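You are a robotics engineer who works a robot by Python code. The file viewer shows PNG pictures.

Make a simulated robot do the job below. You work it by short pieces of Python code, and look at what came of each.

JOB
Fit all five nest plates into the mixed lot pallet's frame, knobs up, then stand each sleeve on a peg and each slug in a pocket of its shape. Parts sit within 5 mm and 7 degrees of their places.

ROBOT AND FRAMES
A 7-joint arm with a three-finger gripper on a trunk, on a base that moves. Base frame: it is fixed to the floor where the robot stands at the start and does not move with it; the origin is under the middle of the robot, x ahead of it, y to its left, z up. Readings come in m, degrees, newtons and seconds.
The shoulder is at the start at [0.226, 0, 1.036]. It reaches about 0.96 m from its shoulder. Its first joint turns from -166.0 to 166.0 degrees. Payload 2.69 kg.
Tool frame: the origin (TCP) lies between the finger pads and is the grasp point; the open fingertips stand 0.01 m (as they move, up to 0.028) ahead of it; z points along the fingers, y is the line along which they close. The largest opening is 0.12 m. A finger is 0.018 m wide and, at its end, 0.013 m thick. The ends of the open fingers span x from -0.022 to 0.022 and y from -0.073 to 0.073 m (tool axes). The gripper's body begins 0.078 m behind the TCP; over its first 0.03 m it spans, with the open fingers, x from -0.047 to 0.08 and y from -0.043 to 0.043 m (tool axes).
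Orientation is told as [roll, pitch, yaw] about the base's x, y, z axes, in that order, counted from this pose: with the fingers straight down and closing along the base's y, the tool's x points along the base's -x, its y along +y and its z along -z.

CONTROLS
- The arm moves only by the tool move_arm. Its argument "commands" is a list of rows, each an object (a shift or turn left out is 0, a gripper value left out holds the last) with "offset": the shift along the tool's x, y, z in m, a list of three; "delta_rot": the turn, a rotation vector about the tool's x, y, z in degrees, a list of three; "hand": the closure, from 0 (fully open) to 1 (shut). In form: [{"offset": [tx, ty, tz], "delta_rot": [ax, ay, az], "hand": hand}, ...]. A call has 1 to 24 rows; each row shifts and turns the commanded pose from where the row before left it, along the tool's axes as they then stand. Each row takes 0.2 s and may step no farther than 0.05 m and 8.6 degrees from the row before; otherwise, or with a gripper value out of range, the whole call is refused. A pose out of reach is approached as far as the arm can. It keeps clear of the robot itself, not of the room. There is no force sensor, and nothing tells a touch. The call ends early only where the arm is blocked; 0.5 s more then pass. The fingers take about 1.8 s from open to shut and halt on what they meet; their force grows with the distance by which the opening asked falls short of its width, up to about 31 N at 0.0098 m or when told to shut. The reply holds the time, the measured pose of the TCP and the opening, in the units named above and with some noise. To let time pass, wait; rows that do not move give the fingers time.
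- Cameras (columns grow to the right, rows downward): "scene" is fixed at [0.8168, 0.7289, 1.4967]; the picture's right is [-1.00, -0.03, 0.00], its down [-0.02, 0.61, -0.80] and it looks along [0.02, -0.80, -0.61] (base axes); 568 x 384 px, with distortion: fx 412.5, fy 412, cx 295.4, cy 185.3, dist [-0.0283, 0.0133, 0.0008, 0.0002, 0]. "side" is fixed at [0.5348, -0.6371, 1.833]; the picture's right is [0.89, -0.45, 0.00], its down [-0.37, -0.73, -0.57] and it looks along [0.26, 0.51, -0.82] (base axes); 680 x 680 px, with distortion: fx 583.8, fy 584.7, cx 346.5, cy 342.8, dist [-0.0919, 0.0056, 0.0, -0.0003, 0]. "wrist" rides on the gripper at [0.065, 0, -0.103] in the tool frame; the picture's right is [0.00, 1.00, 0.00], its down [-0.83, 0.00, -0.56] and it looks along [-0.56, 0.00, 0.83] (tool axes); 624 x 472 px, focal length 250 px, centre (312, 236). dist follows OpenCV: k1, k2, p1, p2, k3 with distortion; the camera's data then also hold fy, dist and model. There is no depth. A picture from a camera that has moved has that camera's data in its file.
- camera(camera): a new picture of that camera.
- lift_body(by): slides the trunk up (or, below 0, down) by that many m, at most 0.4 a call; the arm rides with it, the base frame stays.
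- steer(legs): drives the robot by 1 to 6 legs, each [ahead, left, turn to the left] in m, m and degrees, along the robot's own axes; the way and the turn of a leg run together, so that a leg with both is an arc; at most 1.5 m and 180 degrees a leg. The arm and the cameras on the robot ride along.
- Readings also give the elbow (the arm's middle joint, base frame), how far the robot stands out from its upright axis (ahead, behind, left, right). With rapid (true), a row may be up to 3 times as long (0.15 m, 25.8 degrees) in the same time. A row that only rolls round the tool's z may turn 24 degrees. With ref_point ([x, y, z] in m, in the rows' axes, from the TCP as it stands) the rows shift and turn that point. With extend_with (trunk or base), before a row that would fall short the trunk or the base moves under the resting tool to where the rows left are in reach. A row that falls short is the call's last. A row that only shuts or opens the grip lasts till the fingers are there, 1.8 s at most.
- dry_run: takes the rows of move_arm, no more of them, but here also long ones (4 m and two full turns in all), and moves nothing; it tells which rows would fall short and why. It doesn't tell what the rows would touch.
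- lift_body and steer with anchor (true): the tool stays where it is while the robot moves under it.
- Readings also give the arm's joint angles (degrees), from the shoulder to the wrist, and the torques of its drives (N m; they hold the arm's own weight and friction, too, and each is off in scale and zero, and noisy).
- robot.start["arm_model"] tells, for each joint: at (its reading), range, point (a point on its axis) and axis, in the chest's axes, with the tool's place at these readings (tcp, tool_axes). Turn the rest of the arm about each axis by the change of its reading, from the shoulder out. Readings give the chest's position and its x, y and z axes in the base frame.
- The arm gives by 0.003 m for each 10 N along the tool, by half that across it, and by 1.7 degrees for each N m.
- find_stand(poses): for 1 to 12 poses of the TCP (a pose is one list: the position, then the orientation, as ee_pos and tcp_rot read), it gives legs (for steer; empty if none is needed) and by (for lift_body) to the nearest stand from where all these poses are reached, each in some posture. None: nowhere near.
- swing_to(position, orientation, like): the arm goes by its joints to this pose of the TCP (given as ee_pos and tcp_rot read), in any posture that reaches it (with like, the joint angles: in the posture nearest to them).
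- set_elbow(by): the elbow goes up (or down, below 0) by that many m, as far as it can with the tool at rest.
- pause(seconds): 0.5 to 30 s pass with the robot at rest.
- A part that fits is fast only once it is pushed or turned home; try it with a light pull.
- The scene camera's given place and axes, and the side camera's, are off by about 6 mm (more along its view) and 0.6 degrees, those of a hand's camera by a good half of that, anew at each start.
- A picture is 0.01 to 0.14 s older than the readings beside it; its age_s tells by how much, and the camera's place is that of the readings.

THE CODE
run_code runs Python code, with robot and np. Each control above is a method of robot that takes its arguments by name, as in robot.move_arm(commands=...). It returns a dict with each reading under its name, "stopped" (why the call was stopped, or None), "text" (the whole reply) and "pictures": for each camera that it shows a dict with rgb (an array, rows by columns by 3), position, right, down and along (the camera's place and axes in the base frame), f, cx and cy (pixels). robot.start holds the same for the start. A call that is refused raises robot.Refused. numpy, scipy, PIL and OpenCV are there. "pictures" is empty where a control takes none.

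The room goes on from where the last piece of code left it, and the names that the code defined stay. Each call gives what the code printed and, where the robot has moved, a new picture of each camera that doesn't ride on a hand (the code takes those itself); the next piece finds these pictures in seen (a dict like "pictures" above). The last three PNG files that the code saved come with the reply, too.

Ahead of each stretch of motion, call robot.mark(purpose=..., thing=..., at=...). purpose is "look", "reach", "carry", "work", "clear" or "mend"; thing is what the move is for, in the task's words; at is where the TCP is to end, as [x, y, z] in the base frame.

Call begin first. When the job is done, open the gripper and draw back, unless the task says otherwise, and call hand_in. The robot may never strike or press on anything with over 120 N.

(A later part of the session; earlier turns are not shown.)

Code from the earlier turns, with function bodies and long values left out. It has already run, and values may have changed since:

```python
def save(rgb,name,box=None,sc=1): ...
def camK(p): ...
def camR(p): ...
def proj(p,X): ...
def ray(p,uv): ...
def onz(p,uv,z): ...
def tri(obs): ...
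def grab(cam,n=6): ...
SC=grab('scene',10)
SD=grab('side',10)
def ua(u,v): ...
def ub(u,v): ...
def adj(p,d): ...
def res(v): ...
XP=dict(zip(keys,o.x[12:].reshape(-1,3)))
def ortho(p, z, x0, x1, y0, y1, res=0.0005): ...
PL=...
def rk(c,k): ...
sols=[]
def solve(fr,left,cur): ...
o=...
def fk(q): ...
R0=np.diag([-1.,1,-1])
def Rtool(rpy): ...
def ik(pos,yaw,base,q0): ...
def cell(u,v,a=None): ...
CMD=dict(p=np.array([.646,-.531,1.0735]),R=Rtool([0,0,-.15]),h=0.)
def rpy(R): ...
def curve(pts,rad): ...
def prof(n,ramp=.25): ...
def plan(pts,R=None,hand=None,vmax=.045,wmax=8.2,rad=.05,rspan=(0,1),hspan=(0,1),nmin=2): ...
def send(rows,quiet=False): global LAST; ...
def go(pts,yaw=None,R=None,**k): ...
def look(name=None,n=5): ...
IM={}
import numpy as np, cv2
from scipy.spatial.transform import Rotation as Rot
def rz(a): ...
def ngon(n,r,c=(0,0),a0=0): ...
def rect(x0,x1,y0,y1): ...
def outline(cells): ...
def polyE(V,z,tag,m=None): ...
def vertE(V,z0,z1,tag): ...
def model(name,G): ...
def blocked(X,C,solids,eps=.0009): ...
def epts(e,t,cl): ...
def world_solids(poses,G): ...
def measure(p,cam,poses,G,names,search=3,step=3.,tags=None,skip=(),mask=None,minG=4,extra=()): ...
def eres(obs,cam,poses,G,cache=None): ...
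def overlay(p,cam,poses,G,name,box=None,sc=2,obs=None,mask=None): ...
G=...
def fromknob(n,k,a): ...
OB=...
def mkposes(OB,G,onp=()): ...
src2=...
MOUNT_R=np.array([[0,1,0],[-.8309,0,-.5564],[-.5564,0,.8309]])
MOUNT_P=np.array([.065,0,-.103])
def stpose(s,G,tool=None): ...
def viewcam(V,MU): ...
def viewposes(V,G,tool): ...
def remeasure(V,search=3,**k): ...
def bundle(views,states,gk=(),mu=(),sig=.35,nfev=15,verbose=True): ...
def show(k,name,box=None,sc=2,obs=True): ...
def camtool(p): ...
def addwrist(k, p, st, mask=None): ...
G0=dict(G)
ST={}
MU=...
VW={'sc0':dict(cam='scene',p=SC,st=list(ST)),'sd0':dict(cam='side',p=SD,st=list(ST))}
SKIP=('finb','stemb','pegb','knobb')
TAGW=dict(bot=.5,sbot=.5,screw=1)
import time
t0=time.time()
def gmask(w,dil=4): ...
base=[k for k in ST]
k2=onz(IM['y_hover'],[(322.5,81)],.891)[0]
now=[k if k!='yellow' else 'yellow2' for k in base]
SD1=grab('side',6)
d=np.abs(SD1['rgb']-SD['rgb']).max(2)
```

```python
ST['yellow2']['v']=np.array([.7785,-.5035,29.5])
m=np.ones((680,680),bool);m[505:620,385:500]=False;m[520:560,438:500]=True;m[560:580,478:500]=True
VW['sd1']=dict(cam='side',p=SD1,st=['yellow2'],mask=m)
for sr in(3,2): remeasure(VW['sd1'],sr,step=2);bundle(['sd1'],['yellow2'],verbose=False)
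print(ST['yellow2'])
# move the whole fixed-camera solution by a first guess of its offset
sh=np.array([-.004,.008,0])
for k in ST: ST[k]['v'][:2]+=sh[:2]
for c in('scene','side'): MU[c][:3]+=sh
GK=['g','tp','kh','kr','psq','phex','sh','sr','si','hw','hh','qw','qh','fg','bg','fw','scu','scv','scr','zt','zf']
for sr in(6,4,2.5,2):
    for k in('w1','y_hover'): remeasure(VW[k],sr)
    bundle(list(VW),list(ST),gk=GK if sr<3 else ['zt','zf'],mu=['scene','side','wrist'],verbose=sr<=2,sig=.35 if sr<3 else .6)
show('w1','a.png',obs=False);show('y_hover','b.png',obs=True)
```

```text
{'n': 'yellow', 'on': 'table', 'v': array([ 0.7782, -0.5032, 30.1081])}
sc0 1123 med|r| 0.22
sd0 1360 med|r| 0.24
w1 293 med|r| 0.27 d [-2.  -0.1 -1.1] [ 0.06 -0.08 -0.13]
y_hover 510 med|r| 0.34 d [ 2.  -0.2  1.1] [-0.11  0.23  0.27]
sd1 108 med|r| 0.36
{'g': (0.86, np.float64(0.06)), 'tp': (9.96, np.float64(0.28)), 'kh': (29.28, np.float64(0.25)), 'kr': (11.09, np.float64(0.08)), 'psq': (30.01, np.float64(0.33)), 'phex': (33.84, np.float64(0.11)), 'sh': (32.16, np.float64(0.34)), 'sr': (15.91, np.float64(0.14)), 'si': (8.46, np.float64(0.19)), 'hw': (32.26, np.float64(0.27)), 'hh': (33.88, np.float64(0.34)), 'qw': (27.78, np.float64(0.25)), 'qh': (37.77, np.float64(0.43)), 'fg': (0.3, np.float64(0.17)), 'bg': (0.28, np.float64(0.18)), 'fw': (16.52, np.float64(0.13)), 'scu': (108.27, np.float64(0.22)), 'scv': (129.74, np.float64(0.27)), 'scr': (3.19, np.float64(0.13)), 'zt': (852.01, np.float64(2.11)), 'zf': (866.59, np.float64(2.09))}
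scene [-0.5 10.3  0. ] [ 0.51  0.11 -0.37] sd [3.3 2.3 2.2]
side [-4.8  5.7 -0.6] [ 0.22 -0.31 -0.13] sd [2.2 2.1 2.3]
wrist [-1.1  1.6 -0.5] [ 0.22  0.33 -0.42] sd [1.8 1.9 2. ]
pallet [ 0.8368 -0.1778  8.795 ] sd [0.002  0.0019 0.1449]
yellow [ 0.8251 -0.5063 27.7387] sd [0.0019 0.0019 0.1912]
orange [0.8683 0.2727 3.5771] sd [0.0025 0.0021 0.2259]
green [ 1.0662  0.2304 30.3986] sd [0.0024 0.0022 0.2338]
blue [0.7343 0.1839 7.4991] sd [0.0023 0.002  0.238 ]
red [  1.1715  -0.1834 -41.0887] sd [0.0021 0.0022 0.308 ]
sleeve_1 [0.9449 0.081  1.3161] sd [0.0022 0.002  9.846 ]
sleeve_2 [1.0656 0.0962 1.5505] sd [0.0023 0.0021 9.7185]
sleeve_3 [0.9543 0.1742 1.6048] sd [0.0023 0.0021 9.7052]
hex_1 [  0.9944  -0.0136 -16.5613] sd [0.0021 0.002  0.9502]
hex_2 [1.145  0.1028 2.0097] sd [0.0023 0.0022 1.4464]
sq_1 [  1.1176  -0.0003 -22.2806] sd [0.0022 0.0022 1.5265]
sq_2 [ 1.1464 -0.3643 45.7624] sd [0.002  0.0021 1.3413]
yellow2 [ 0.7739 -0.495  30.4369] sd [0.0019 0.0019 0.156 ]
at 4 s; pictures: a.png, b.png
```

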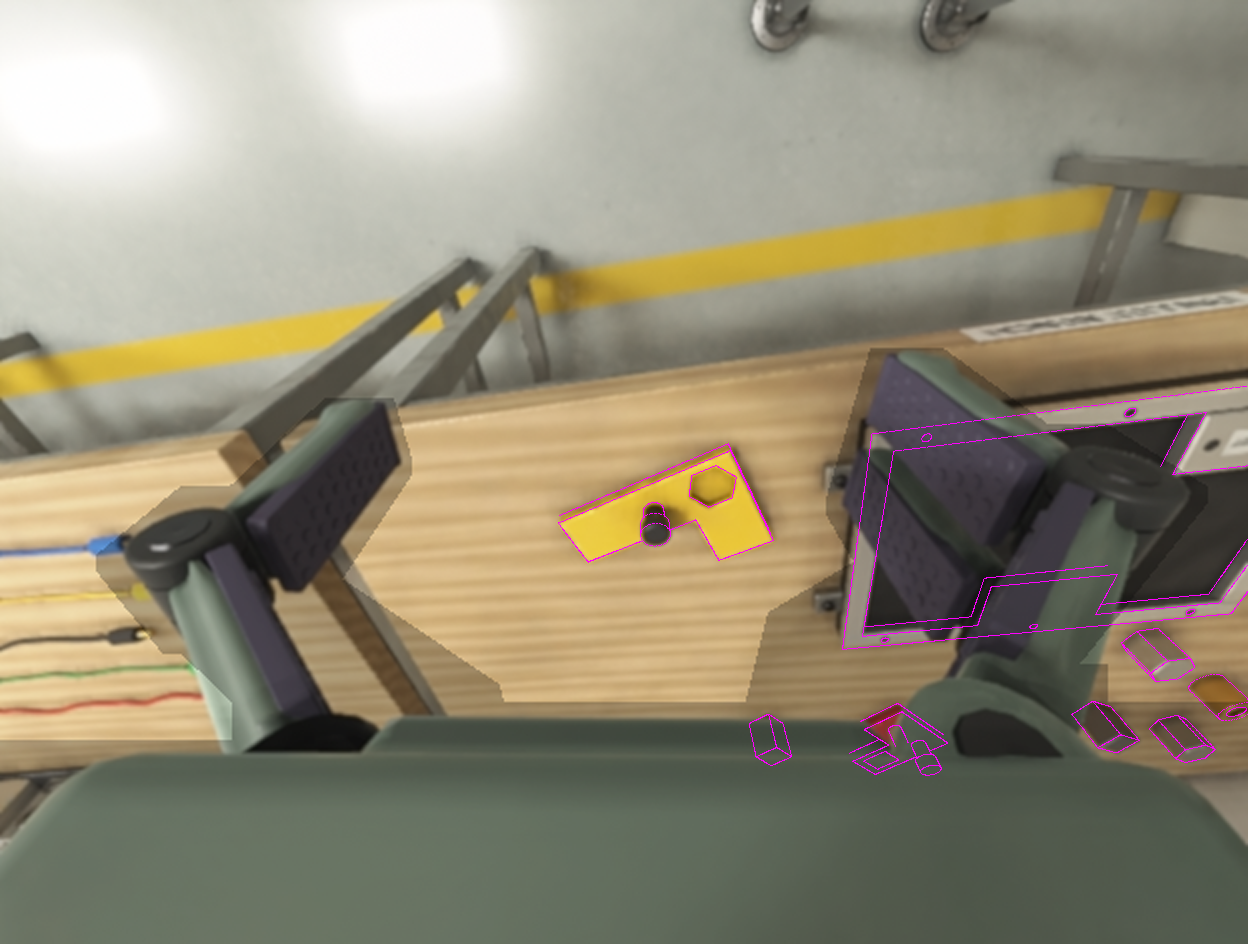

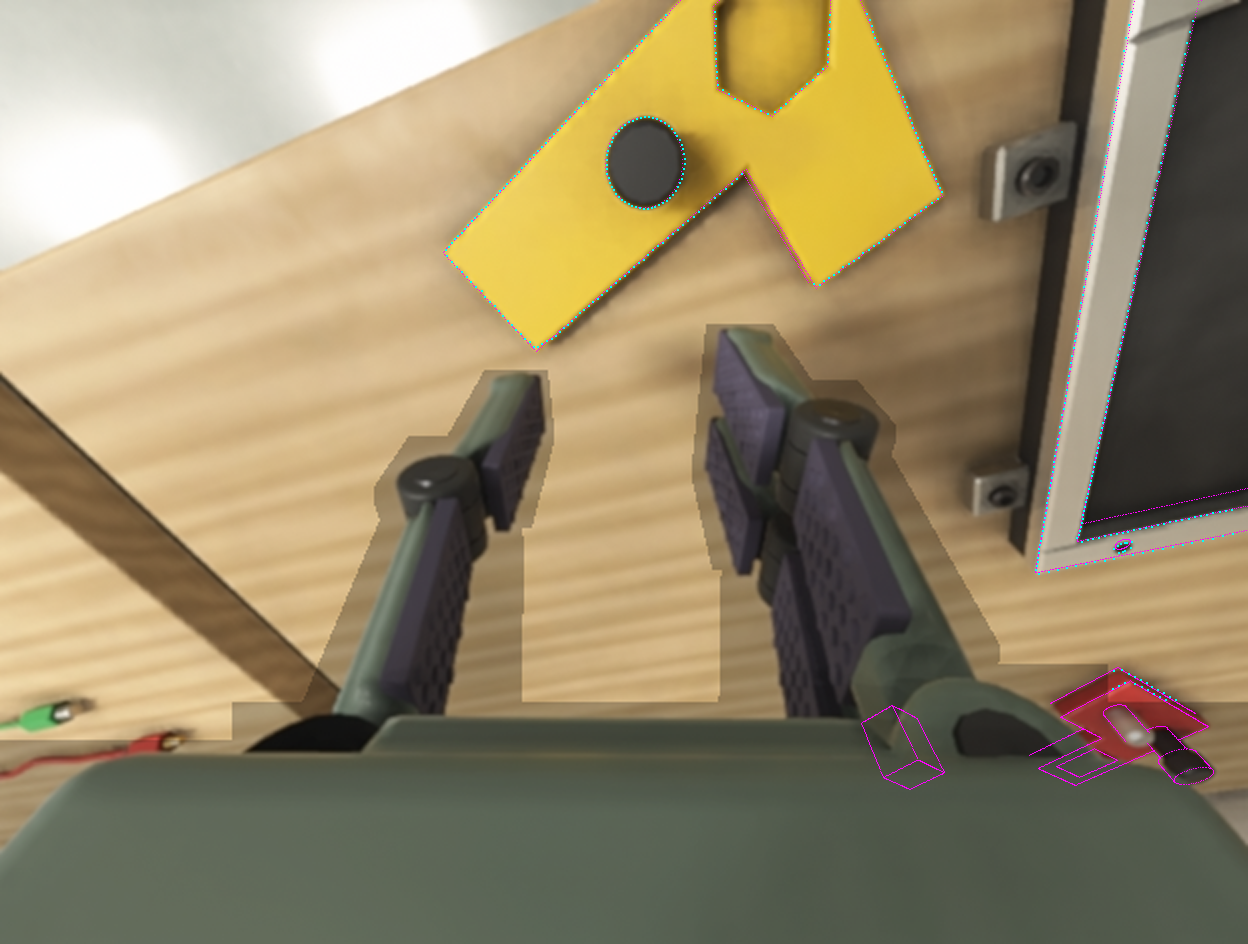

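```python
_vc=viewcam
def viewcam(V,MU):
    q,t=_vc(V,MU)
    if V['cam']=='wrist':
        q['f']=250.2*(1+G['wf']);q['cx']=312+G['wcx']*250;q['cy']=236+G['wcy']*250;q['dist']=np.array([G['wk1'],0,0,0,0])
    return q,t
G.update(wf=0.,wcx=0.,wcy=0.,wk1=0.)
for k in('w1','y_hover'): VW[k]['sig']=np.array([.0015]*3+[.005]*3)
for sr in(3,3,2,1.5):
    for k in('w1','y_hover'): remeasure(VW[k],sr)
    bundle(list(VW),list(ST),gk=GK+['wf','wcx','wcy','wk1'],mu=['scene','side','wrist'],verbose=sr<2)
show('w1','a.png',(400,170,624,400),5);show('y_hover','b.png',(200,0,624,400),3,obs=False)
```

```text
sc0 1123 med|r| 0.22
sd0 1360 med|r| 0.22
w1 283 med|r| 0.23 d [-3.2  0.8 -1.3] [-0.03 -0.36 -0.1 ]
y_hover 510 med|r| 0.22 d [ 3.5 -1.5  1.4] [-0.05  0.44  0.5 ]
sd1 108 med|r| 0.27
{'g': (0.83, np.float64(0.06)), 'tp': (9.95, np.float64(0.28)), 'kh': (29.23, np.float64(0.26)), 'kr': (11.11, np.float64(0.09)), 'psq': (30.03, np.float64(0.33)), 'phex': (33.91, np.float64(0.11)), 'sh': (32.11, np.float64(0.34)), 'sr': (16.0, np.float64(0.17)), 'si': (8.57, np.float64(0.21)), 'hw': (32.25, np.float64(0.27)), 'hh': (33.93, np.float64(0.34)), 'qw': (27.81, np.float64(0.25)), 'qh': (37.81, np.float64(0.43)), 'fg': (0.43, np.float64(0.17)), 'bg': (0.16, np.float64(0.19)), 'fw': (16.64, np.float64(0.12)), 'scu': (108.43, np.float64(0.22)), 'scv': (129.87, np.float64(0.28)), 'scr': (3.17, np.float64(0.13)), 'zt': (851.37, np.float64(2.25)), 'zf': (865.86, np.float64(2.23)), 'wf': (4.13, np.float64(2.54)), 'wcx': (8.59, np.float64(2.38)), 'wcy': (4.53, np.float64(2.43)), 'wk1': (-0.52, np.float64(1.68))}
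scene [ 0.3  6.9 -0. ] [ 0.51  0.1  -0.37] sd [3.5 2.4 2.3]
side [-3.6  0.8 -0.2] [ 0.23 -0.29 -0.12] sd [2.4 2.3 2.4]
wrist [-1.3 -0.3 -0.3] [ 0.16  0.04 -0.39] sd [2.  2.  2.1]
pallet [ 0.8376 -0.1821  8.7885] sd [0.0021 0.0021 0.1672]
yellow [ 0.826  -0.5108 27.7092] sd [0.0021 0.002  0.2086]
orange [0.8693 0.269  3.5779] sd [0.0026 0.0022 0.2414]
green [ 1.0673  0.2265 30.3922] sd [0.0025 0.0023 0.2481]
blue [0.7351 0.1801 7.4941] sd [0.0024 0.0021 0.2524]
red [  1.1729  -0.1876 -41.1864] sd [0.0022 0.0024 0.3241]
sleeve_1 [0.9459 0.0769 9.5859] sd [0.0023 0.0022 5.8595]
sleeve_2 [1.0669 0.0922 8.0849] sd [0.0023 0.0023 6.4526]
sleeve_3 [0.9553 0.1703 8.5771] sd [0.0024 0.0022 5.9614]
hex_1 [  0.9956  -0.0178 -16.1501] sd [0.0022 0.0022 0.9627]
hex_2 [1.1462 0.0988 2.0026] sd [0.0024 0.0024 1.4516]
sq_1 [  1.1188  -0.0044 -22.2848] sd [0.0022 0.0024 1.5287]
sq_2 [ 1.1476 -0.3687 45.7821] sd [0.0021 0.0023 1.3427]
yellow2 [ 0.7753 -0.4997 30.5431] sd [0.0021 0.002  0.1794]
at 4 s; pictures: a.png, b.png
```

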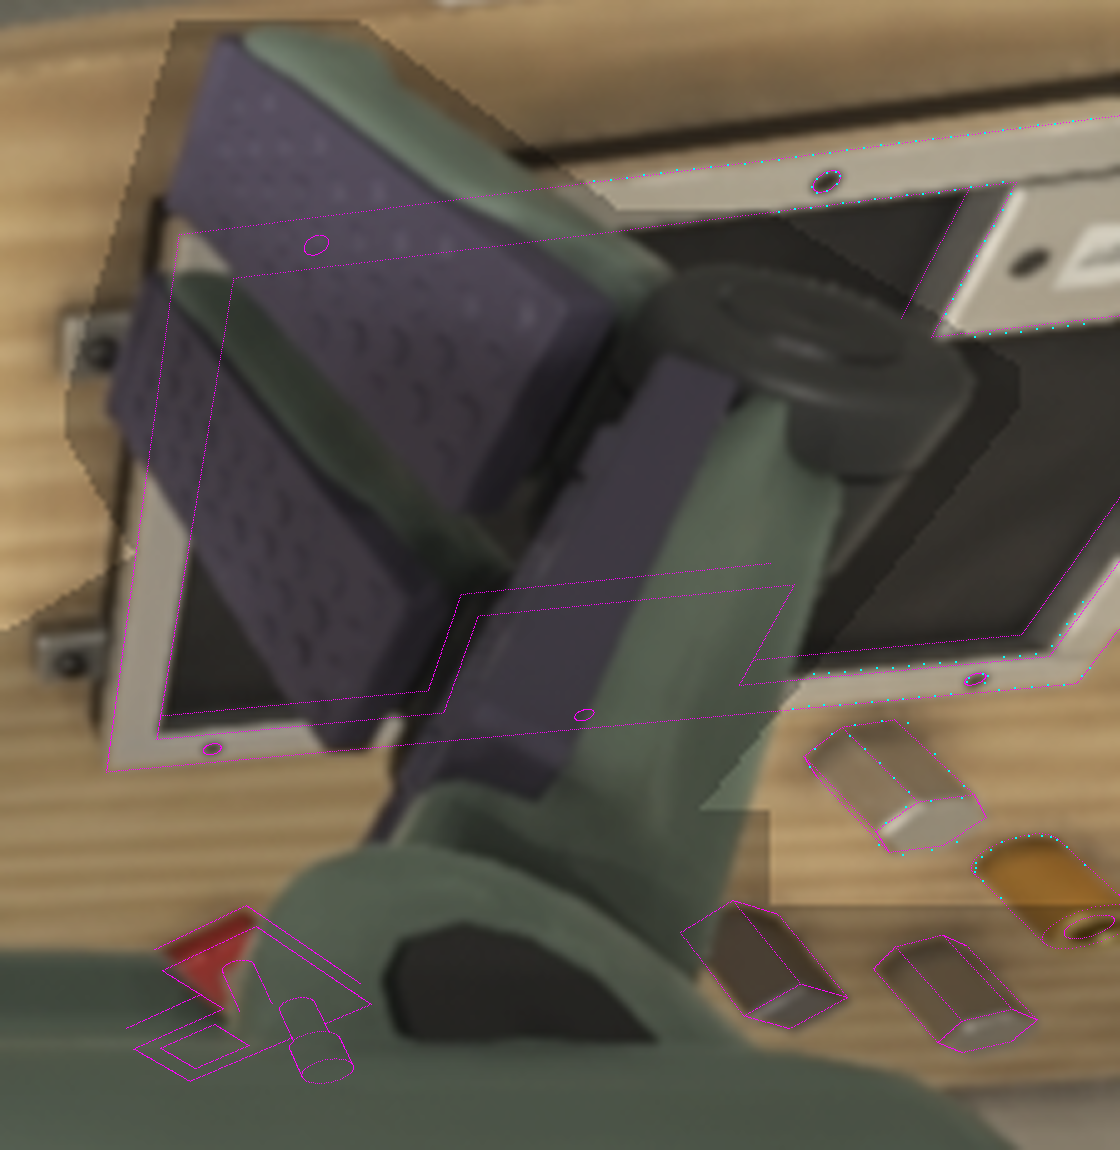

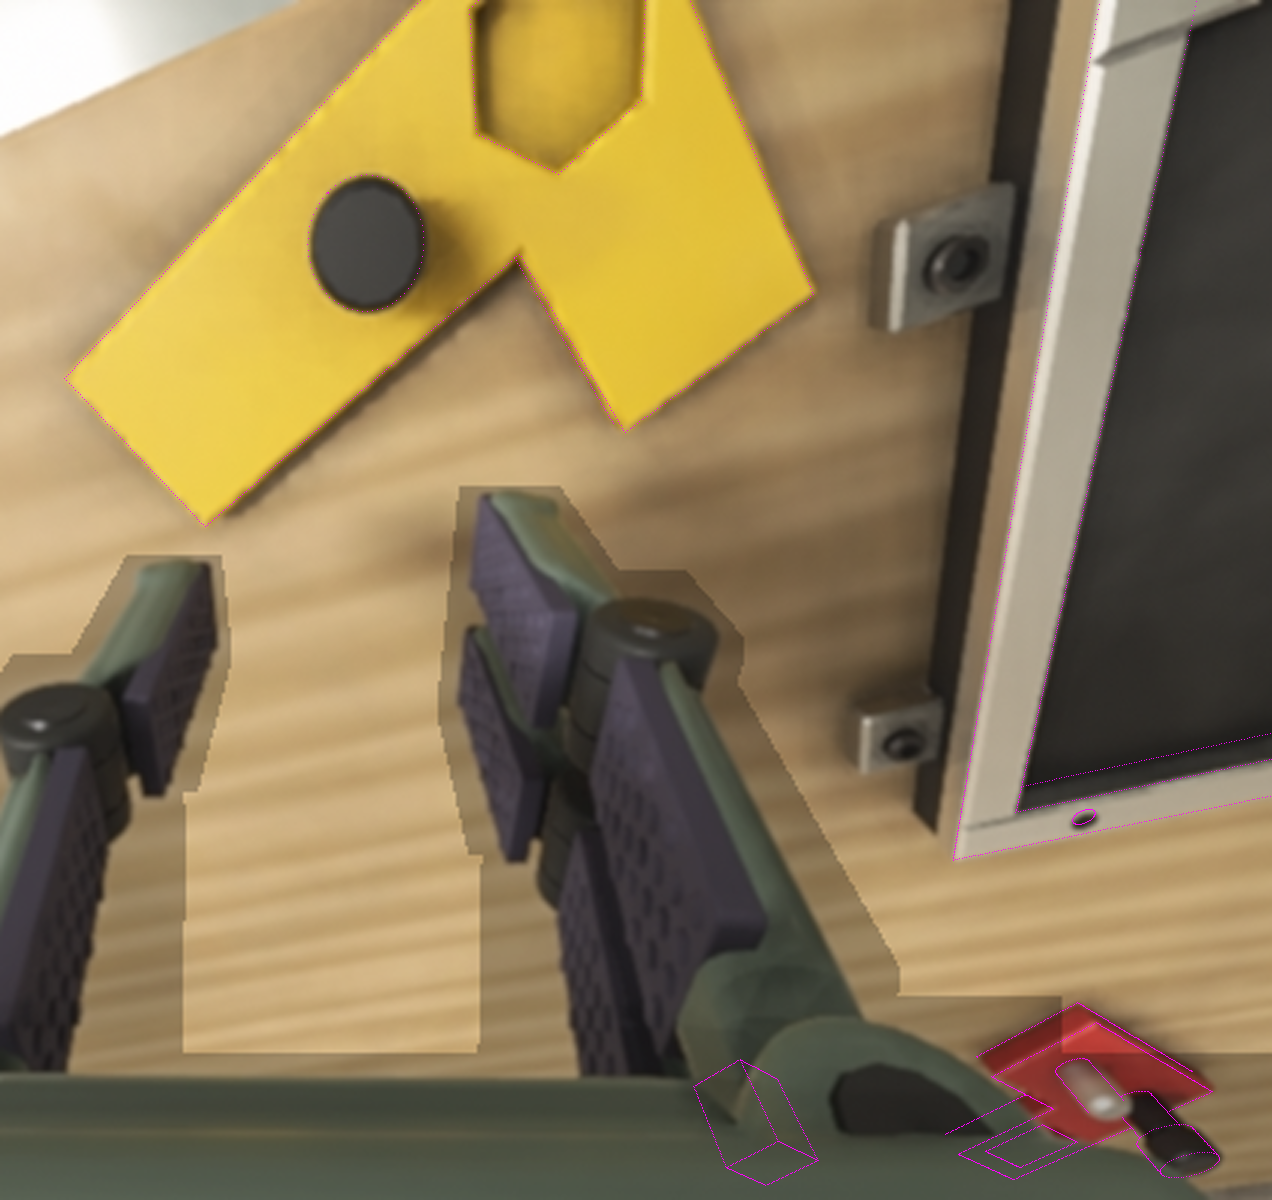

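```python
import copy
src2=src2.replace("(3 if k.startswith('ha_') else .02 if k in('zt','zf') else .003))","GS.get(k,3 if k.startswith('ha_') else .02 if k in('zt','zf') else .003))")
GS={}
_keep=viewcam;exec(src2);viewcam=_keep
G0.update(wf=0,wcx=0,wcy=0,wk1=0,P=.05)
def snap(): return copy.deepcopy((G,ST,MU,{k:V.get('d') for k,V in VW.items()}))
def restore(s):
    s=copy.deepcopy(s);G.update(s[0]);ST.update(s[1]);MU.update(s[2])
    for k,d in s[3].items():
        if d is not None: VW[k]['d']=d
S0=snap()
def brief(gk):
    for k in VW:
        V=VW[k];cam,tool=viewcam(V,MU);r=eres(V['obs'],cam,viewposes(V,G,tool),G)
        print('  ',k,'%.3f'%np.mean(np.log1p((r/.5)**2)),*([np.round(V['d'][:3]*1000,1),np.round(np.degrees(V['d'][3:]),2)] if V['cam']=='wrist' else []))
    print('  ',{k:round(G[k]*1000,2) for k in gk},np.round(MU['wrist'][:3]*1000,1),np.round(np.degrees(MU['wrist'][3:]),2),ST['yellow2']['v'])
for ex,sg in((['wf','wcx','wcy','wk1'],.0007),(['P'],.0007),(['wf','wcx','wcy','wk1','P'],.0007),([],.01),(['wf','wcx','wcy','wk1'],.01)):
    restore(S0);G.update(wf=0.,wcx=0.,wcy=0.,wk1=0.);GS=dict(wf=.03,wcx=.03,wcy=.03,wk1=.05)
    for k in('w1','y_hover'): VW[k]['sig']=np.array([sg]*3+[sg*4]*3)
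    for sr in(3,2,1.5):
        bundle(list(VW),list(ST),gk=GK+ex,mu=['scene','side','wrist'],verbose=False)
        for k in('w1','y_hover'): remeasure(VW[k],sr)
    print(ex,sg);brief(ex+['zt'])
```

```text
['wf', 'wcx', 'wcy', 'wk1'] 0.0007
   sc0 0.381
   sd0 0.395
   w1 0.515 [-2.   0.5 -1.1] [ 0.09 -0.2  -0.1 ]
   y_hover 0.454 [ 2.1 -0.7  1.1] [-0.1   0.21  0.28]
   sd1 0.441
   {'wf': 6.8, 'wcx': 10.5, 'wcy': 9.9, 'wk1': 1.08, 'zt': 850.75} [-2.   1.5 -1. ] [ 0.11 -0.08 -0.58] [ 0.7753 -0.4973 30.4915]
['P'] 0.0007
   sc0 0.389
   sd0 0.387
   w1 0.466 [-1.6  0.2 -1.4] [ 0.02 -0.14 -0.17]
   y_hover 0.513 [ 1.6 -0.3  1.5] [-0.06  0.26  0.3 ]
   sd1 0.454
   {'P': 49.4, 'zt': 856.08} [-1.2  1.9 -2. ] [ 0.23  0.27 -0.43] [ 0.7737 -0.4949 30.4726]
['wf', 'wcx', 'wcy', 'wk1', 'P'] 0.0007
   sc0 0.386
   sd0 0.392
   w1 0.504 [-1.6  0.5 -1.1] [ 0.03 -0.23 -0.13]
   y_hover 0.383 [ 1.7 -0.6  1.3] [-0.04  0.24  0.29]
   sd1 0.445
   {'wf': 10.52, 'wcx': 6.85, 'wcy': 8.67, 'wk1': 0.23, 'P': 49.43, 'zt': 854.37} [-1.5  2.2 -2.7] [ 0.11 -0.08 -0.56] [ 0.7749 -0.4956 30.5302]
[] 0.01
   sc0 0.387
   sd0 0.318
   w1 0.410 [-1.6 -4.1 -1.5] [-0.36 -0.19  0.22]
   y_hover 0.397 [ 8.1 -5.5  0.2] [0.   1.34 1.18]
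   sd1 0.451
   {'zt': 851.08} [-0.5 -0.5  0.1] [ 0.02  0.01 -0.01] [ 0.7779 -0.5024 30.8929]
['wf', 'wcx', 'wcy', 'wk1'] 0.01
   sc0 0.377
   sd0 0.332
   w1 0.403 [-4.7 -2.4  8.2] [-0.3  -1.77  0.3 ]
   y_hover 0.234 [ 7.4 -5.2  6.1] [-0.06 -0.09  1.23]
   sd1 0.372
   {'wf': 37.05, 'wcx': 7.32, 'wcy': 30.78, 'wk1': 0.43, 'zt': 848.59} [-0.2 -0.4 -0.9] [ 0.01 -0.05 -0.02] [ 0.7786 -0.5031 30.8743]
at 4 s; pictures: none, as the robot has not moved
```

```python
restore(S0)
robot.mark(purpose='reach',thing='yellow nest plate',at=[0.774,-0.496,0.897])
go([[.774,-.496,.93]],yaw=-10,vmax=.03)
p=look('y_hover2');save(p['rgb'],'w.png',None,2)
for k in IM:
    Rt,t=camtool(IM[k]);rd=IM[k]['read'];pf,Rf,_=fk(rd['joint angles']);A=np.array(rd['chest axes']).T
    print(k,'cam',t,np.round(rpy(Rt),2),'fk',A@pf+rd['chest position'],np.round(rpy(A@Rf),2),'read',rd['ee_pos'],rd['tcp_rot'],IM[k]['age_s'])
```

```text
n 3 cmd [ 0.774 -0.496  0.93 ] [  0.   0. -10.] | ee [0.775, -0.4977, 0.9295] [0.1, -0.1, -10.2] grip 0.048 
   q [-0.3, 100.7, 78.2, 109.3, 76.0, 97.5, 79.0] tau [-1.6, 16.27, -8.45, -4.31, 0.07, 0.25, 0.06] elbow [0.8717, -0.1536, 1.1092] t 5.4
w1 cam [ 0.6461 -0.5317  1.0729] [-0.08  0.    0.11] fk [ 0.6458 -0.5308  1.0744] [-0.02 -0.04 -0.23] read [0.6462, -0.5299, 1.0745] [0.0, -0.1, -0.2] 0.038
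y_hover cam [ 0.8302 -0.5105  0.9543] [ 0.14  0.15 -9.47] fk [ 0.8291 -0.5113  0.9545] [ 0.07  0.18 -9.72] read [0.8288, -0.5107, 0.9552] [0.1, 0.1, -9.7] 0.043
y_hover2 cam [ 0.7759 -0.4979  0.9288] [-0.01 -0.1  -9.93] fk [ 0.7742 -0.4978  0.9298] [  0.1   -0.12 -10.18] read [0.775, -0.4977, 0.9295] [0.1, -0.1, -10.2] 0.041
at 5 s; pictures: scene, side, w.png
```

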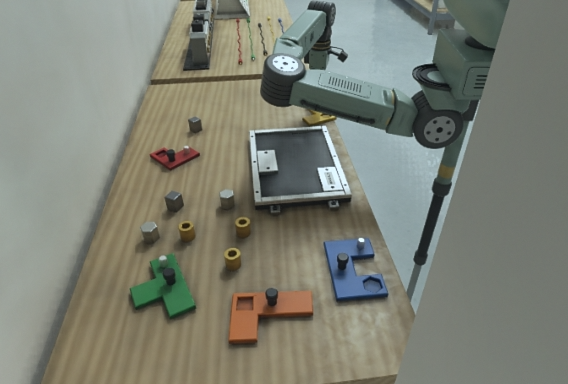

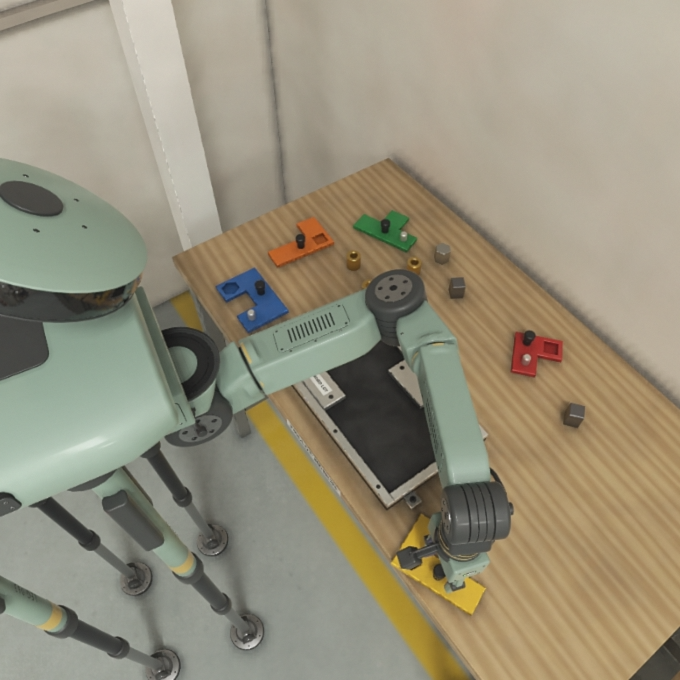

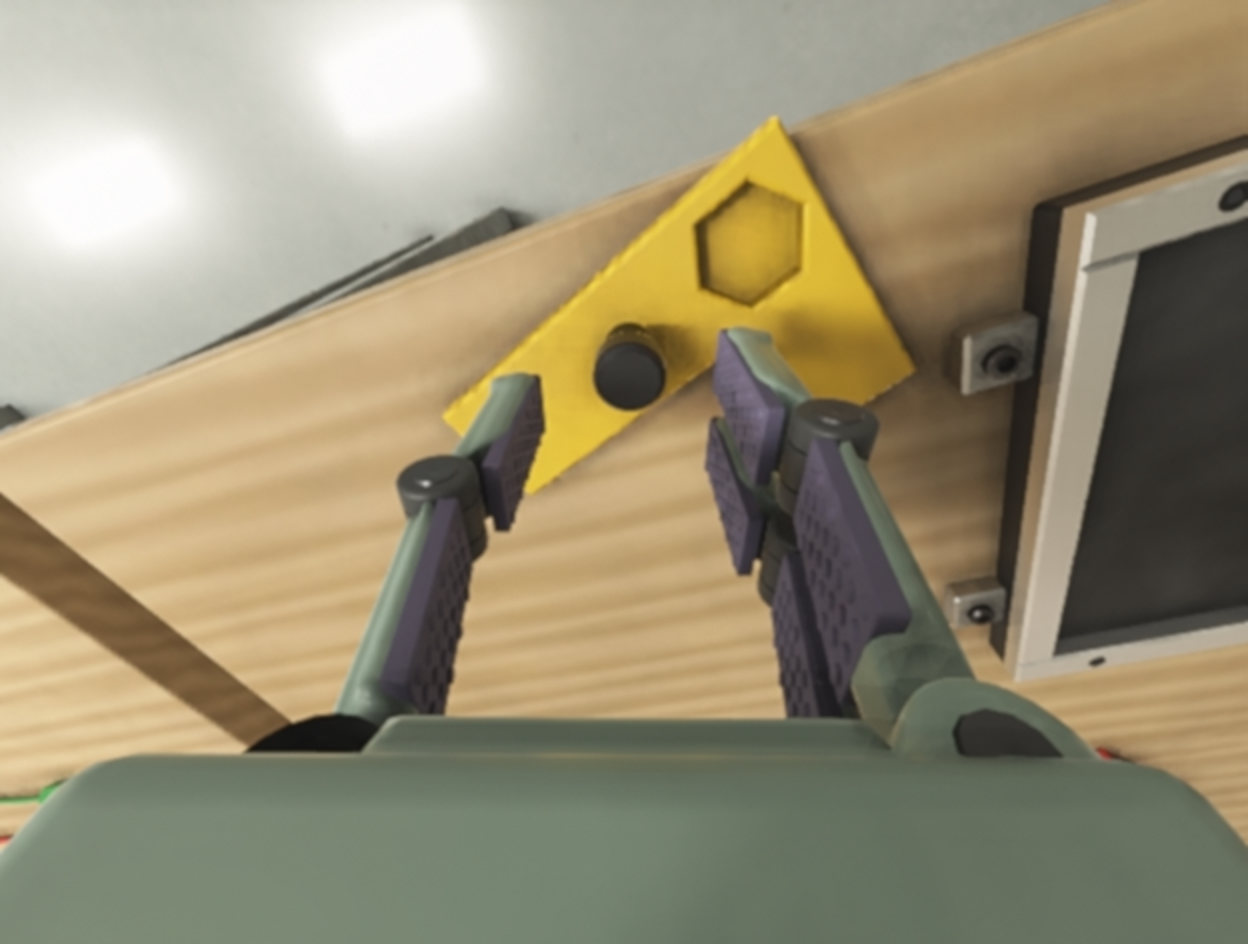

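```python
r=robot.pause(seconds=0.5);LAST=r;print(r['ee_pos'],r['tcp_rot'],r['joint angles'],r['clock'])
p=look('y_hover3')
d=np.abs(IM['y_hover3']['rgb']-IM['y_hover2']['rgb']).max(2);save(np.dstack([np.clip(d*4,0,255)]*3),'c.png',None,1.5)
def addwrist(k,p,st,mask=None):
    rd=p['read'];pf,Rf,_=fk(rd['joint angles']);A=np.array(rd['chest axes']).T;u,_,vt=np.linalg.svd(A);A=u@vt
    Rr=Rot.from_matrix([Rtool(rd['tcp_rot']),A@Rf]).mean().as_matrix();tr=(np.array(rd['ee_pos'])+A@pf+rd['chest position'])/2
    VW[k]=dict(cam='wrist',p=p,st=list(st),R=Rr,t=tr,d=np.zeros(6),mask=mask,sig=np.array([.0007]*3+[.002]*3))
G.update(wf=0.,wcx=0.,wcy=0.,wk1=0.);GS={}
ST['yellow3']=copy.deepcopy(ST['yellow2']);ST['yellow3']['v']=np.array([.771,-.4975,31.])
del VW['sd1']
now=[k if k!='yellow' else 'yellow3' for k in base]
addwrist('y_hover3',IM['y_hover3'],now,gmask(.048))
show('y_hover3','a.png',obs=False)
```

```text
[0.7752, -0.4977, 0.9296] [0.1, 0.2, -10.2] [-0.4, 100.7, 78.1, 109.2, 75.8, 97.5, 79.1] 5.9
at 6 s; pictures: scene, side, c.png, a.png
```

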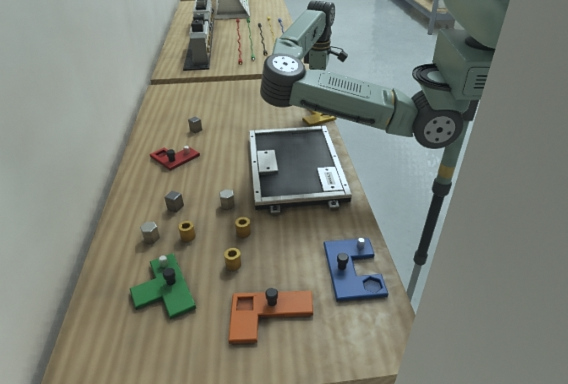

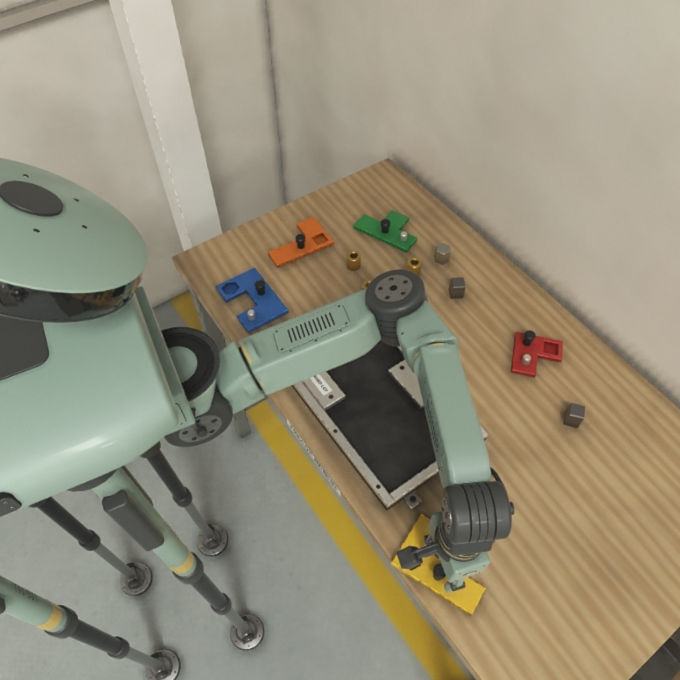

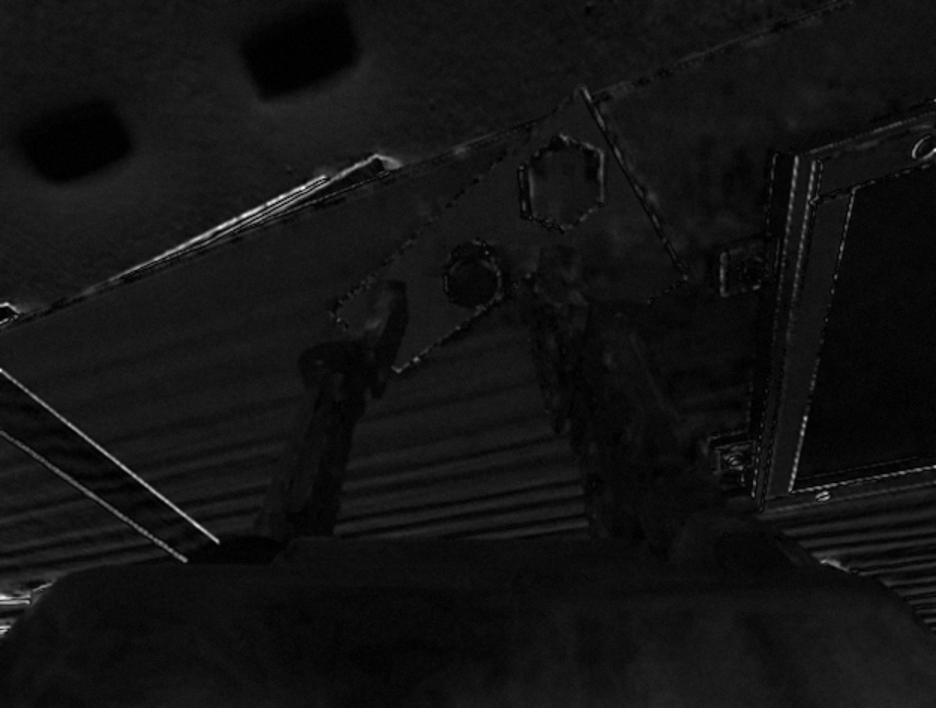

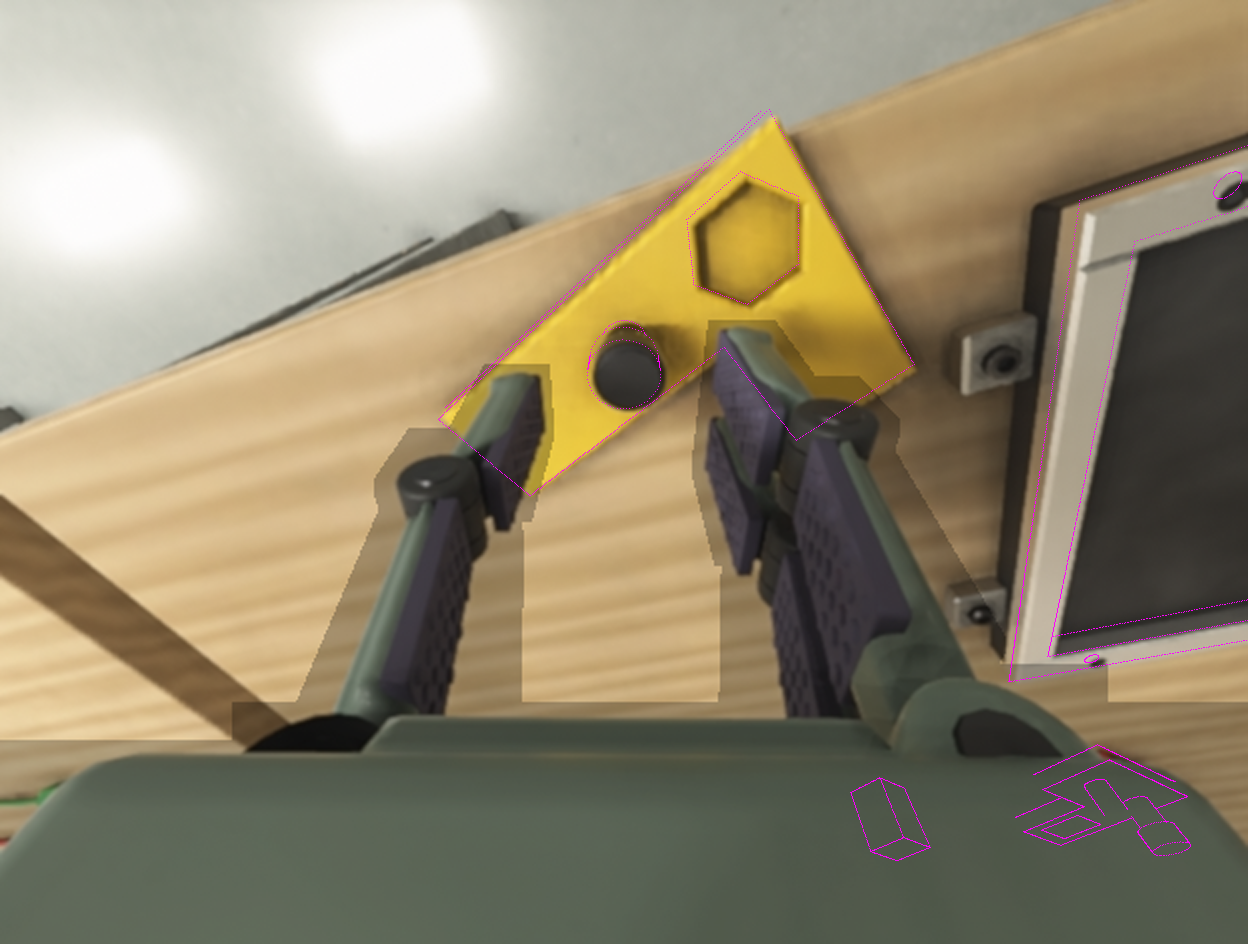

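```python
addwrist('w1',IM['w1'],base,gmask(.12));addwrist('y_hover',IM['y_hover'],[k if k!='yellow' else 'yellow2' for k in base],gmask(.048))
ST['yellow2']['v']=np.array([.773,-.496,30.5])
WV=['w1','y_hover','y_hover3']
for sr in(5,3,2,1.5):
    for k in WV: remeasure(VW[k],sr)
    bundle(list(VW),list(ST),gk=GK if sr<3 else ['zt','zf'],mu=['scene','side','wrist'],verbose=sr<2,sig=.35 if sr<3 else .6)
brief([]);S1=snap()
GS=dict(wf=.03,wcx=.03,wcy=.03,wk1=.05);ex=['wf','wcx','wcy','wk1']
for sr in(2,2,1.5):
    for k in WV: remeasure(VW[k],sr)
    sd=bundle(list(VW),list(ST),gk=GK+ex,mu=['scene','side','wrist'],verbose=False)
brief(ex+['zt']);print([sd['g',k] for k in ex],ST['yellow3']['v']);S2=snap()
```

```text
sc0 1123 med|r| 0.22
sd0 1360 med|r| 0.21
w1 295 med|r| 0.23 d [-1.  -0.5 -0.7] [ 0.01 -0.09  0.04]
y_hover 511 med|r| 0.17 d [-0.1 -0.3  0.3] [ 0.03  0.01 -0.05]
y_hover3 388 med|r| 0.17 d [1.1 0.6 0.4] [-0.05  0.14  0.03]
{'g': (0.75, np.float64(0.05)), 'tp': (9.82, np.float64(0.28)), 'kh': (29.3, np.float64(0.23)), 'kr': (11.16, np.float64(0.06)), 'psq': (30.02, np.float64(0.33)), 'phex': (33.66, np.float64(0.08)), 'sh': (32.16, np.float64(0.34)), 'sr': (16.08, np.float64(0.18)), 'si': (8.63, np.float64(0.22)), 'hw': (32.27, np.float64(0.27)), 'hh': (34.0, np.float64(0.34)), 'qw': (27.85, np.float64(0.25)), 'qh': (38.0, np.float64(0.43)), 'fg': (0.18, np.float64(0.15)), 'bg': (0.3, np.float64(0.18)), 'fw': (16.52, np.float64(0.09)), 'scu': (108.63, np.float64(0.18)), 'scv': (130.08, np.float64(0.21)), 'scr': (3.13, np.float64(0.09)), 'zt': (850.1, np.float64(2.1)), 'zf': (864.9, np.float64(2.09))}
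scene [-0.4  9.1 -0.4] [ 0.52  0.04 -0.35] sd [3.3 2.2 2.2]
side [-2.3  2.8  1.6] [ 0.13 -0.21 -0.1 ] sd [2.2 2.1 2.3]
wrist [ 0.1 -0.7  0.1] [ 0.28  0.29 -0.14] sd [1.8 1.8 2. ]
pallet [ 0.8378 -0.1804  8.5614] sd [0.0019 0.0019 0.1452]
yellow [ 0.8268 -0.51   27.7653] sd [0.0019 0.0019 0.1925]
orange [0.8695 0.2706 3.5539] sd [0.0024 0.002  0.2282]
green [ 1.0678  0.228  30.3989] sd [0.0024 0.0021 0.2348]
blue [0.7352 0.1818 7.5393] sd [0.0023 0.002  0.2403]
red [  1.1739  -0.1865 -40.921 ] sd [0.002  0.0022 0.3039]
sleeve_1 [ 0.9463  0.0784 11.9243] sd [0.0022 0.002  5.041 ]
sleeve_2 [ 1.0674  0.0936 10.404 ] sd [0.0022 0.0021 5.4686]
sleeve_3 [ 0.9556  0.1718 10.4815] sd [0.0023 0.002  5.2147]
hex_1 [  0.9961  -0.0163 -15.9843] sd [0.0021 0.002  0.9587]
hex_2 [1.1468 0.1002 1.9077] sd [0.0023 0.0022 1.4526]
sq_1 [  1.1194  -0.003  -22.2858] sd [0.0021 0.0021 1.5271]
sq_2 [ 1.1486 -0.3676 45.8923] sd [0.0019 0.0021 1.3404]
yellow2 [ 0.7706 -0.497  29.8495] sd [0.0019 0.0018 0.1651]
yellow3 [ 0.771  -0.4963 29.6757] sd [0.0019 0.0018 0.1725]
   sc0 0.380
   sd0 0.356
   w1 0.422 [-1.  -0.5 -0.7] [ 0.01 -0.09  0.04]
   y_hover 0.235 [-0.1 -0.3  0.3] [ 0.03  0.01 -0.05]
   y_hover3 0.282 [1.1 0.6 0.4] [-0.05  0.14  0.03]
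   {} [ 0.1 -0.7  0.1] [ 0.28  0.29 -0.14] [ 0.7706 -0.497  29.8495]
   sc0 0.378
   sd0 0.360
   w1 0.418 [-0.9 -0.4 -0.6] [ 0.01 -0.11  0.06]
   y_hover 0.232 [-0.2 -0.4  0.3] [ 0.04  0.02 -0.06]
   y_hover3 0.293 [1.2 0.6 0.3] [-0.06  0.14  0.03]
   {'wf': 1.18, 'wcx': 1.71, 'wcy': 2.75, 'wk1': 1.12, 'zt': 849.8} [ 0.  -0.8 -0.1] [ 0.23  0.2  -0.17] [ 0.7707 -0.4972 29.835 ]
[array([0.0042]), array([0.0034]), array([0.0039]), array([0.0017])] [ 0.7711 -0.4965 29.646 ]
at 6 s; pictures: none, as the robot has not moved
```

```python
restore(S1);GS={}
def tool(k): return viewcam(VW[k],MU)[1]
Rt,pt=tool('y_hover3');tgt=np.r_[ST['yellow3']['v'][:2],G['zt']+.045];print(pt,tgt)
goal=CMD['p']+(tgt-pt)
rows,P,_=plan([[goal[0],goal[1],goal[2]+.018],goal],hand=.68,vmax=.016,rad=.01)
send(rows+[dict(hand=1.)])
p=look('y_grip');save(p['rgb'],'w.png',None,2)
```

```text
[ 0.776  -0.497   0.9305] [ 0.771  -0.4963  0.8951]
n 4 cmd [ 0.769  -0.4953  0.8946] [  0.   0. -10.] | ee [0.7693, -0.4965, 0.8946] [0.1, 0.3, -10.1] grip 0.0219 
   q [-0.6, 98.3, 81.4, 111.5, 78.9, 94.9, 77.9] tau [-1.5, 16.8, -8.64, -3.52, 0.16, 0.14, 0.03] elbow [0.871, -0.1518, 1.0939] t 7.8
at 8 s; pictures: scene, side, w.png
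```

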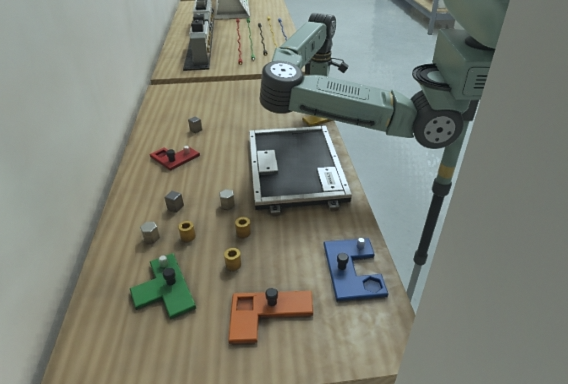

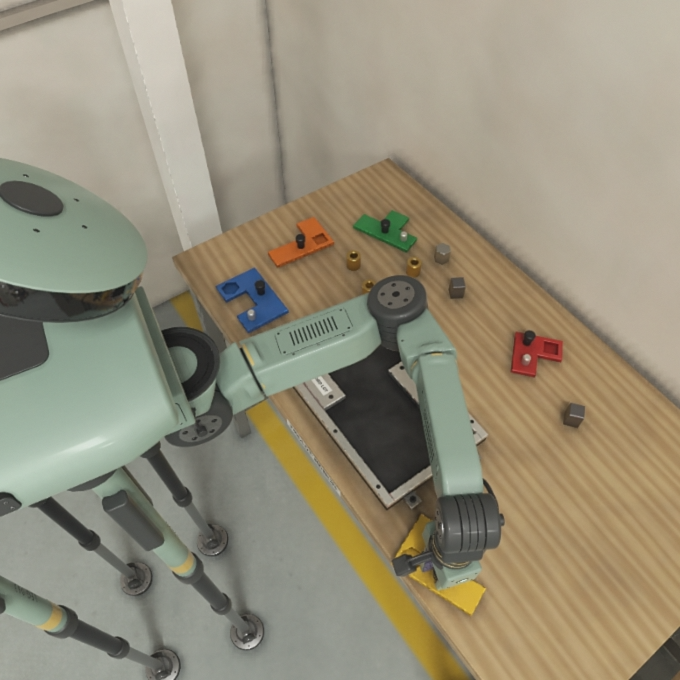

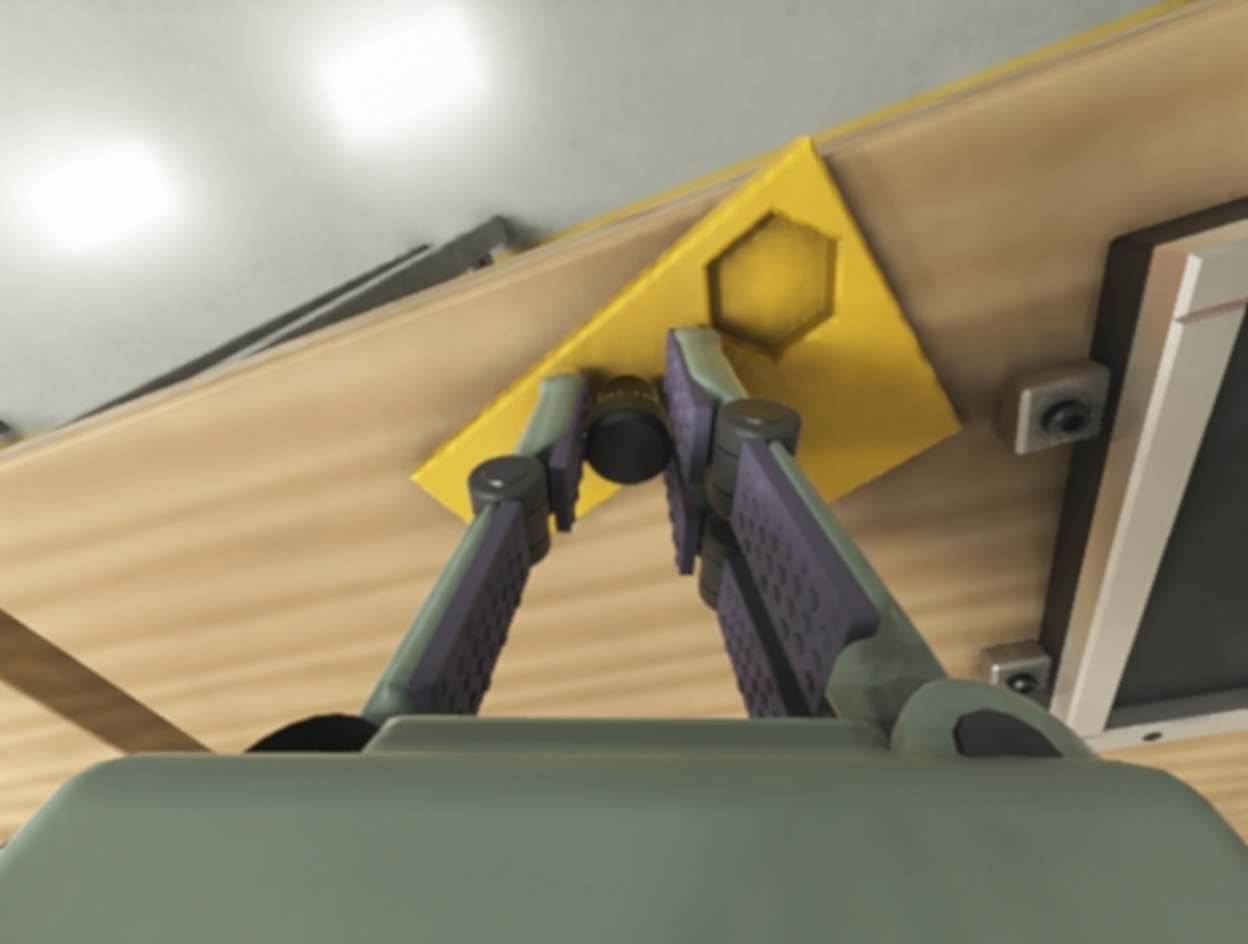

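```python
def fitview(k,states,srs=(4,2.5,1.5),verbose=True):
    for sr in srs:
        remeasure(VW[k],sr);sd=bundle([k],states,verbose=verbose and sr==srs[-1],sig=.35 if sr<3 else .6)
    return sd
def cellpose(u,v):
    x,y,a=ST['pallet']['v'];return np.array([x,y,0])+rz(a)@[(u-1.5)*G['P'],(v-2.5)*G['P'],0]
SOL=sols[0]
def platetarget(n):
    (u,v),k=SOL[n];return np.r_[cellpose(u,v)[:2],G['zf']],ST['pallet']['v'][2]+90*(k if k<3 else -1)
def inhand(key,n,tl):
    R,t=stpose(ST[key],G);Rr=R0@tl[0].T@R;x=tl[0].T@(t-tl[1])
    return dict(n=n,on='hand',v=np.array([x[0],x[1],np.degrees(np.arctan2(Rr[1,0],Rr[0,0])),x[2],0,0.]))
ST['yellow4']=copy.deepcopy(ST['yellow3'])
addwrist('y_grip',IM['y_grip'],['pallet','yellow4'],gmask(.022));fitview('y_grip',['yellow4'])
ST['yellow_h']=inhand('yellow4','yellow',tool('y_grip'));print(ST['yellow_h'])
def toolfor(hkey,pos,yaw):
    R,t=stpose(ST[hkey],G,(np.eye(3),np.zeros(3)));Rt=rz(yaw)@R.T;return Rt,pos-Rt@t
pos,yaw=platetarget('yellow');Rt,pt=toolfor('yellow_h',pos,yaw);print(pt,rpy(Rt))
robot.mark(purpose='carry',thing='yellow nest plate',at=pt.tolist())
c=CMD['p'];hov=pt+[0,0,.021]
rows,P,_=plan([c+[0,0,.055],hov+[0,0,.02],hov],Rt,rad=.035,rspan=(.12,.95),vmax=.035);print(P);print(robot.dry_run(commands=rows)['text'])
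send(rows+[{}])
p=look('y_place');addwrist('y_place',p,['pallet','yellow_h'],gmask(.022));show('y_place','a.png',obs=False)
```

```text
y_grip 407 med|r| 0.13 d [-1.2  0.2  0.5] [0.01 0.11 0.11]
yellow4 [ 0.7681 -0.4968 29.7629] sd [0.0002 0.0002 0.107 ]
{'n': 'yellow', 'on': 'hand', 'v': array([-0.    , -0.0005, 39.7441,  0.0455,  0.    ,  0.    ])}
[ 0.8312 -0.3075  0.9104] [ 0.      0.     58.8173]
[[ 0.769  -0.4953  0.902 ]
 [ 0.7691 -0.4951  0.9181]
 [ 0.7717 -0.4871  0.9407]
 [ 0.7792 -0.4647  0.9498]
 [ 0.7873 -0.4401  0.9501]
 [ 0.7955 -0.4155  0.9503]
 [ 0.8036 -0.3909  0.9506]
 [ 0.8118 -0.3663  0.9508]
 [ 0.8199 -0.3417  0.951 ]
 [ 0.8276 -0.3185  0.9487]
 [ 0.8312 -0.3076  0.9388]
 [ 0.8312 -0.3075  0.9314]]
every row is in reach
n 13 cmd [ 0.8312 -0.3075  0.9314] [ 0.    0.   58.82] | ee [0.8301, -0.3073, 0.9323] [0.0, -0.1, 58.6] grip 0.0219 
   q [-35.2, 103.9, 74.4, 126.6, 69.7, 93.8, 27.3] tau [-0.93, 14.65, -7.94, -5.1, 0.05, 0.2, 0.05] elbow [0.8196, 0.0519, 1.1315] t 10.6
at 11 s; pictures: scene, side, a.png
```

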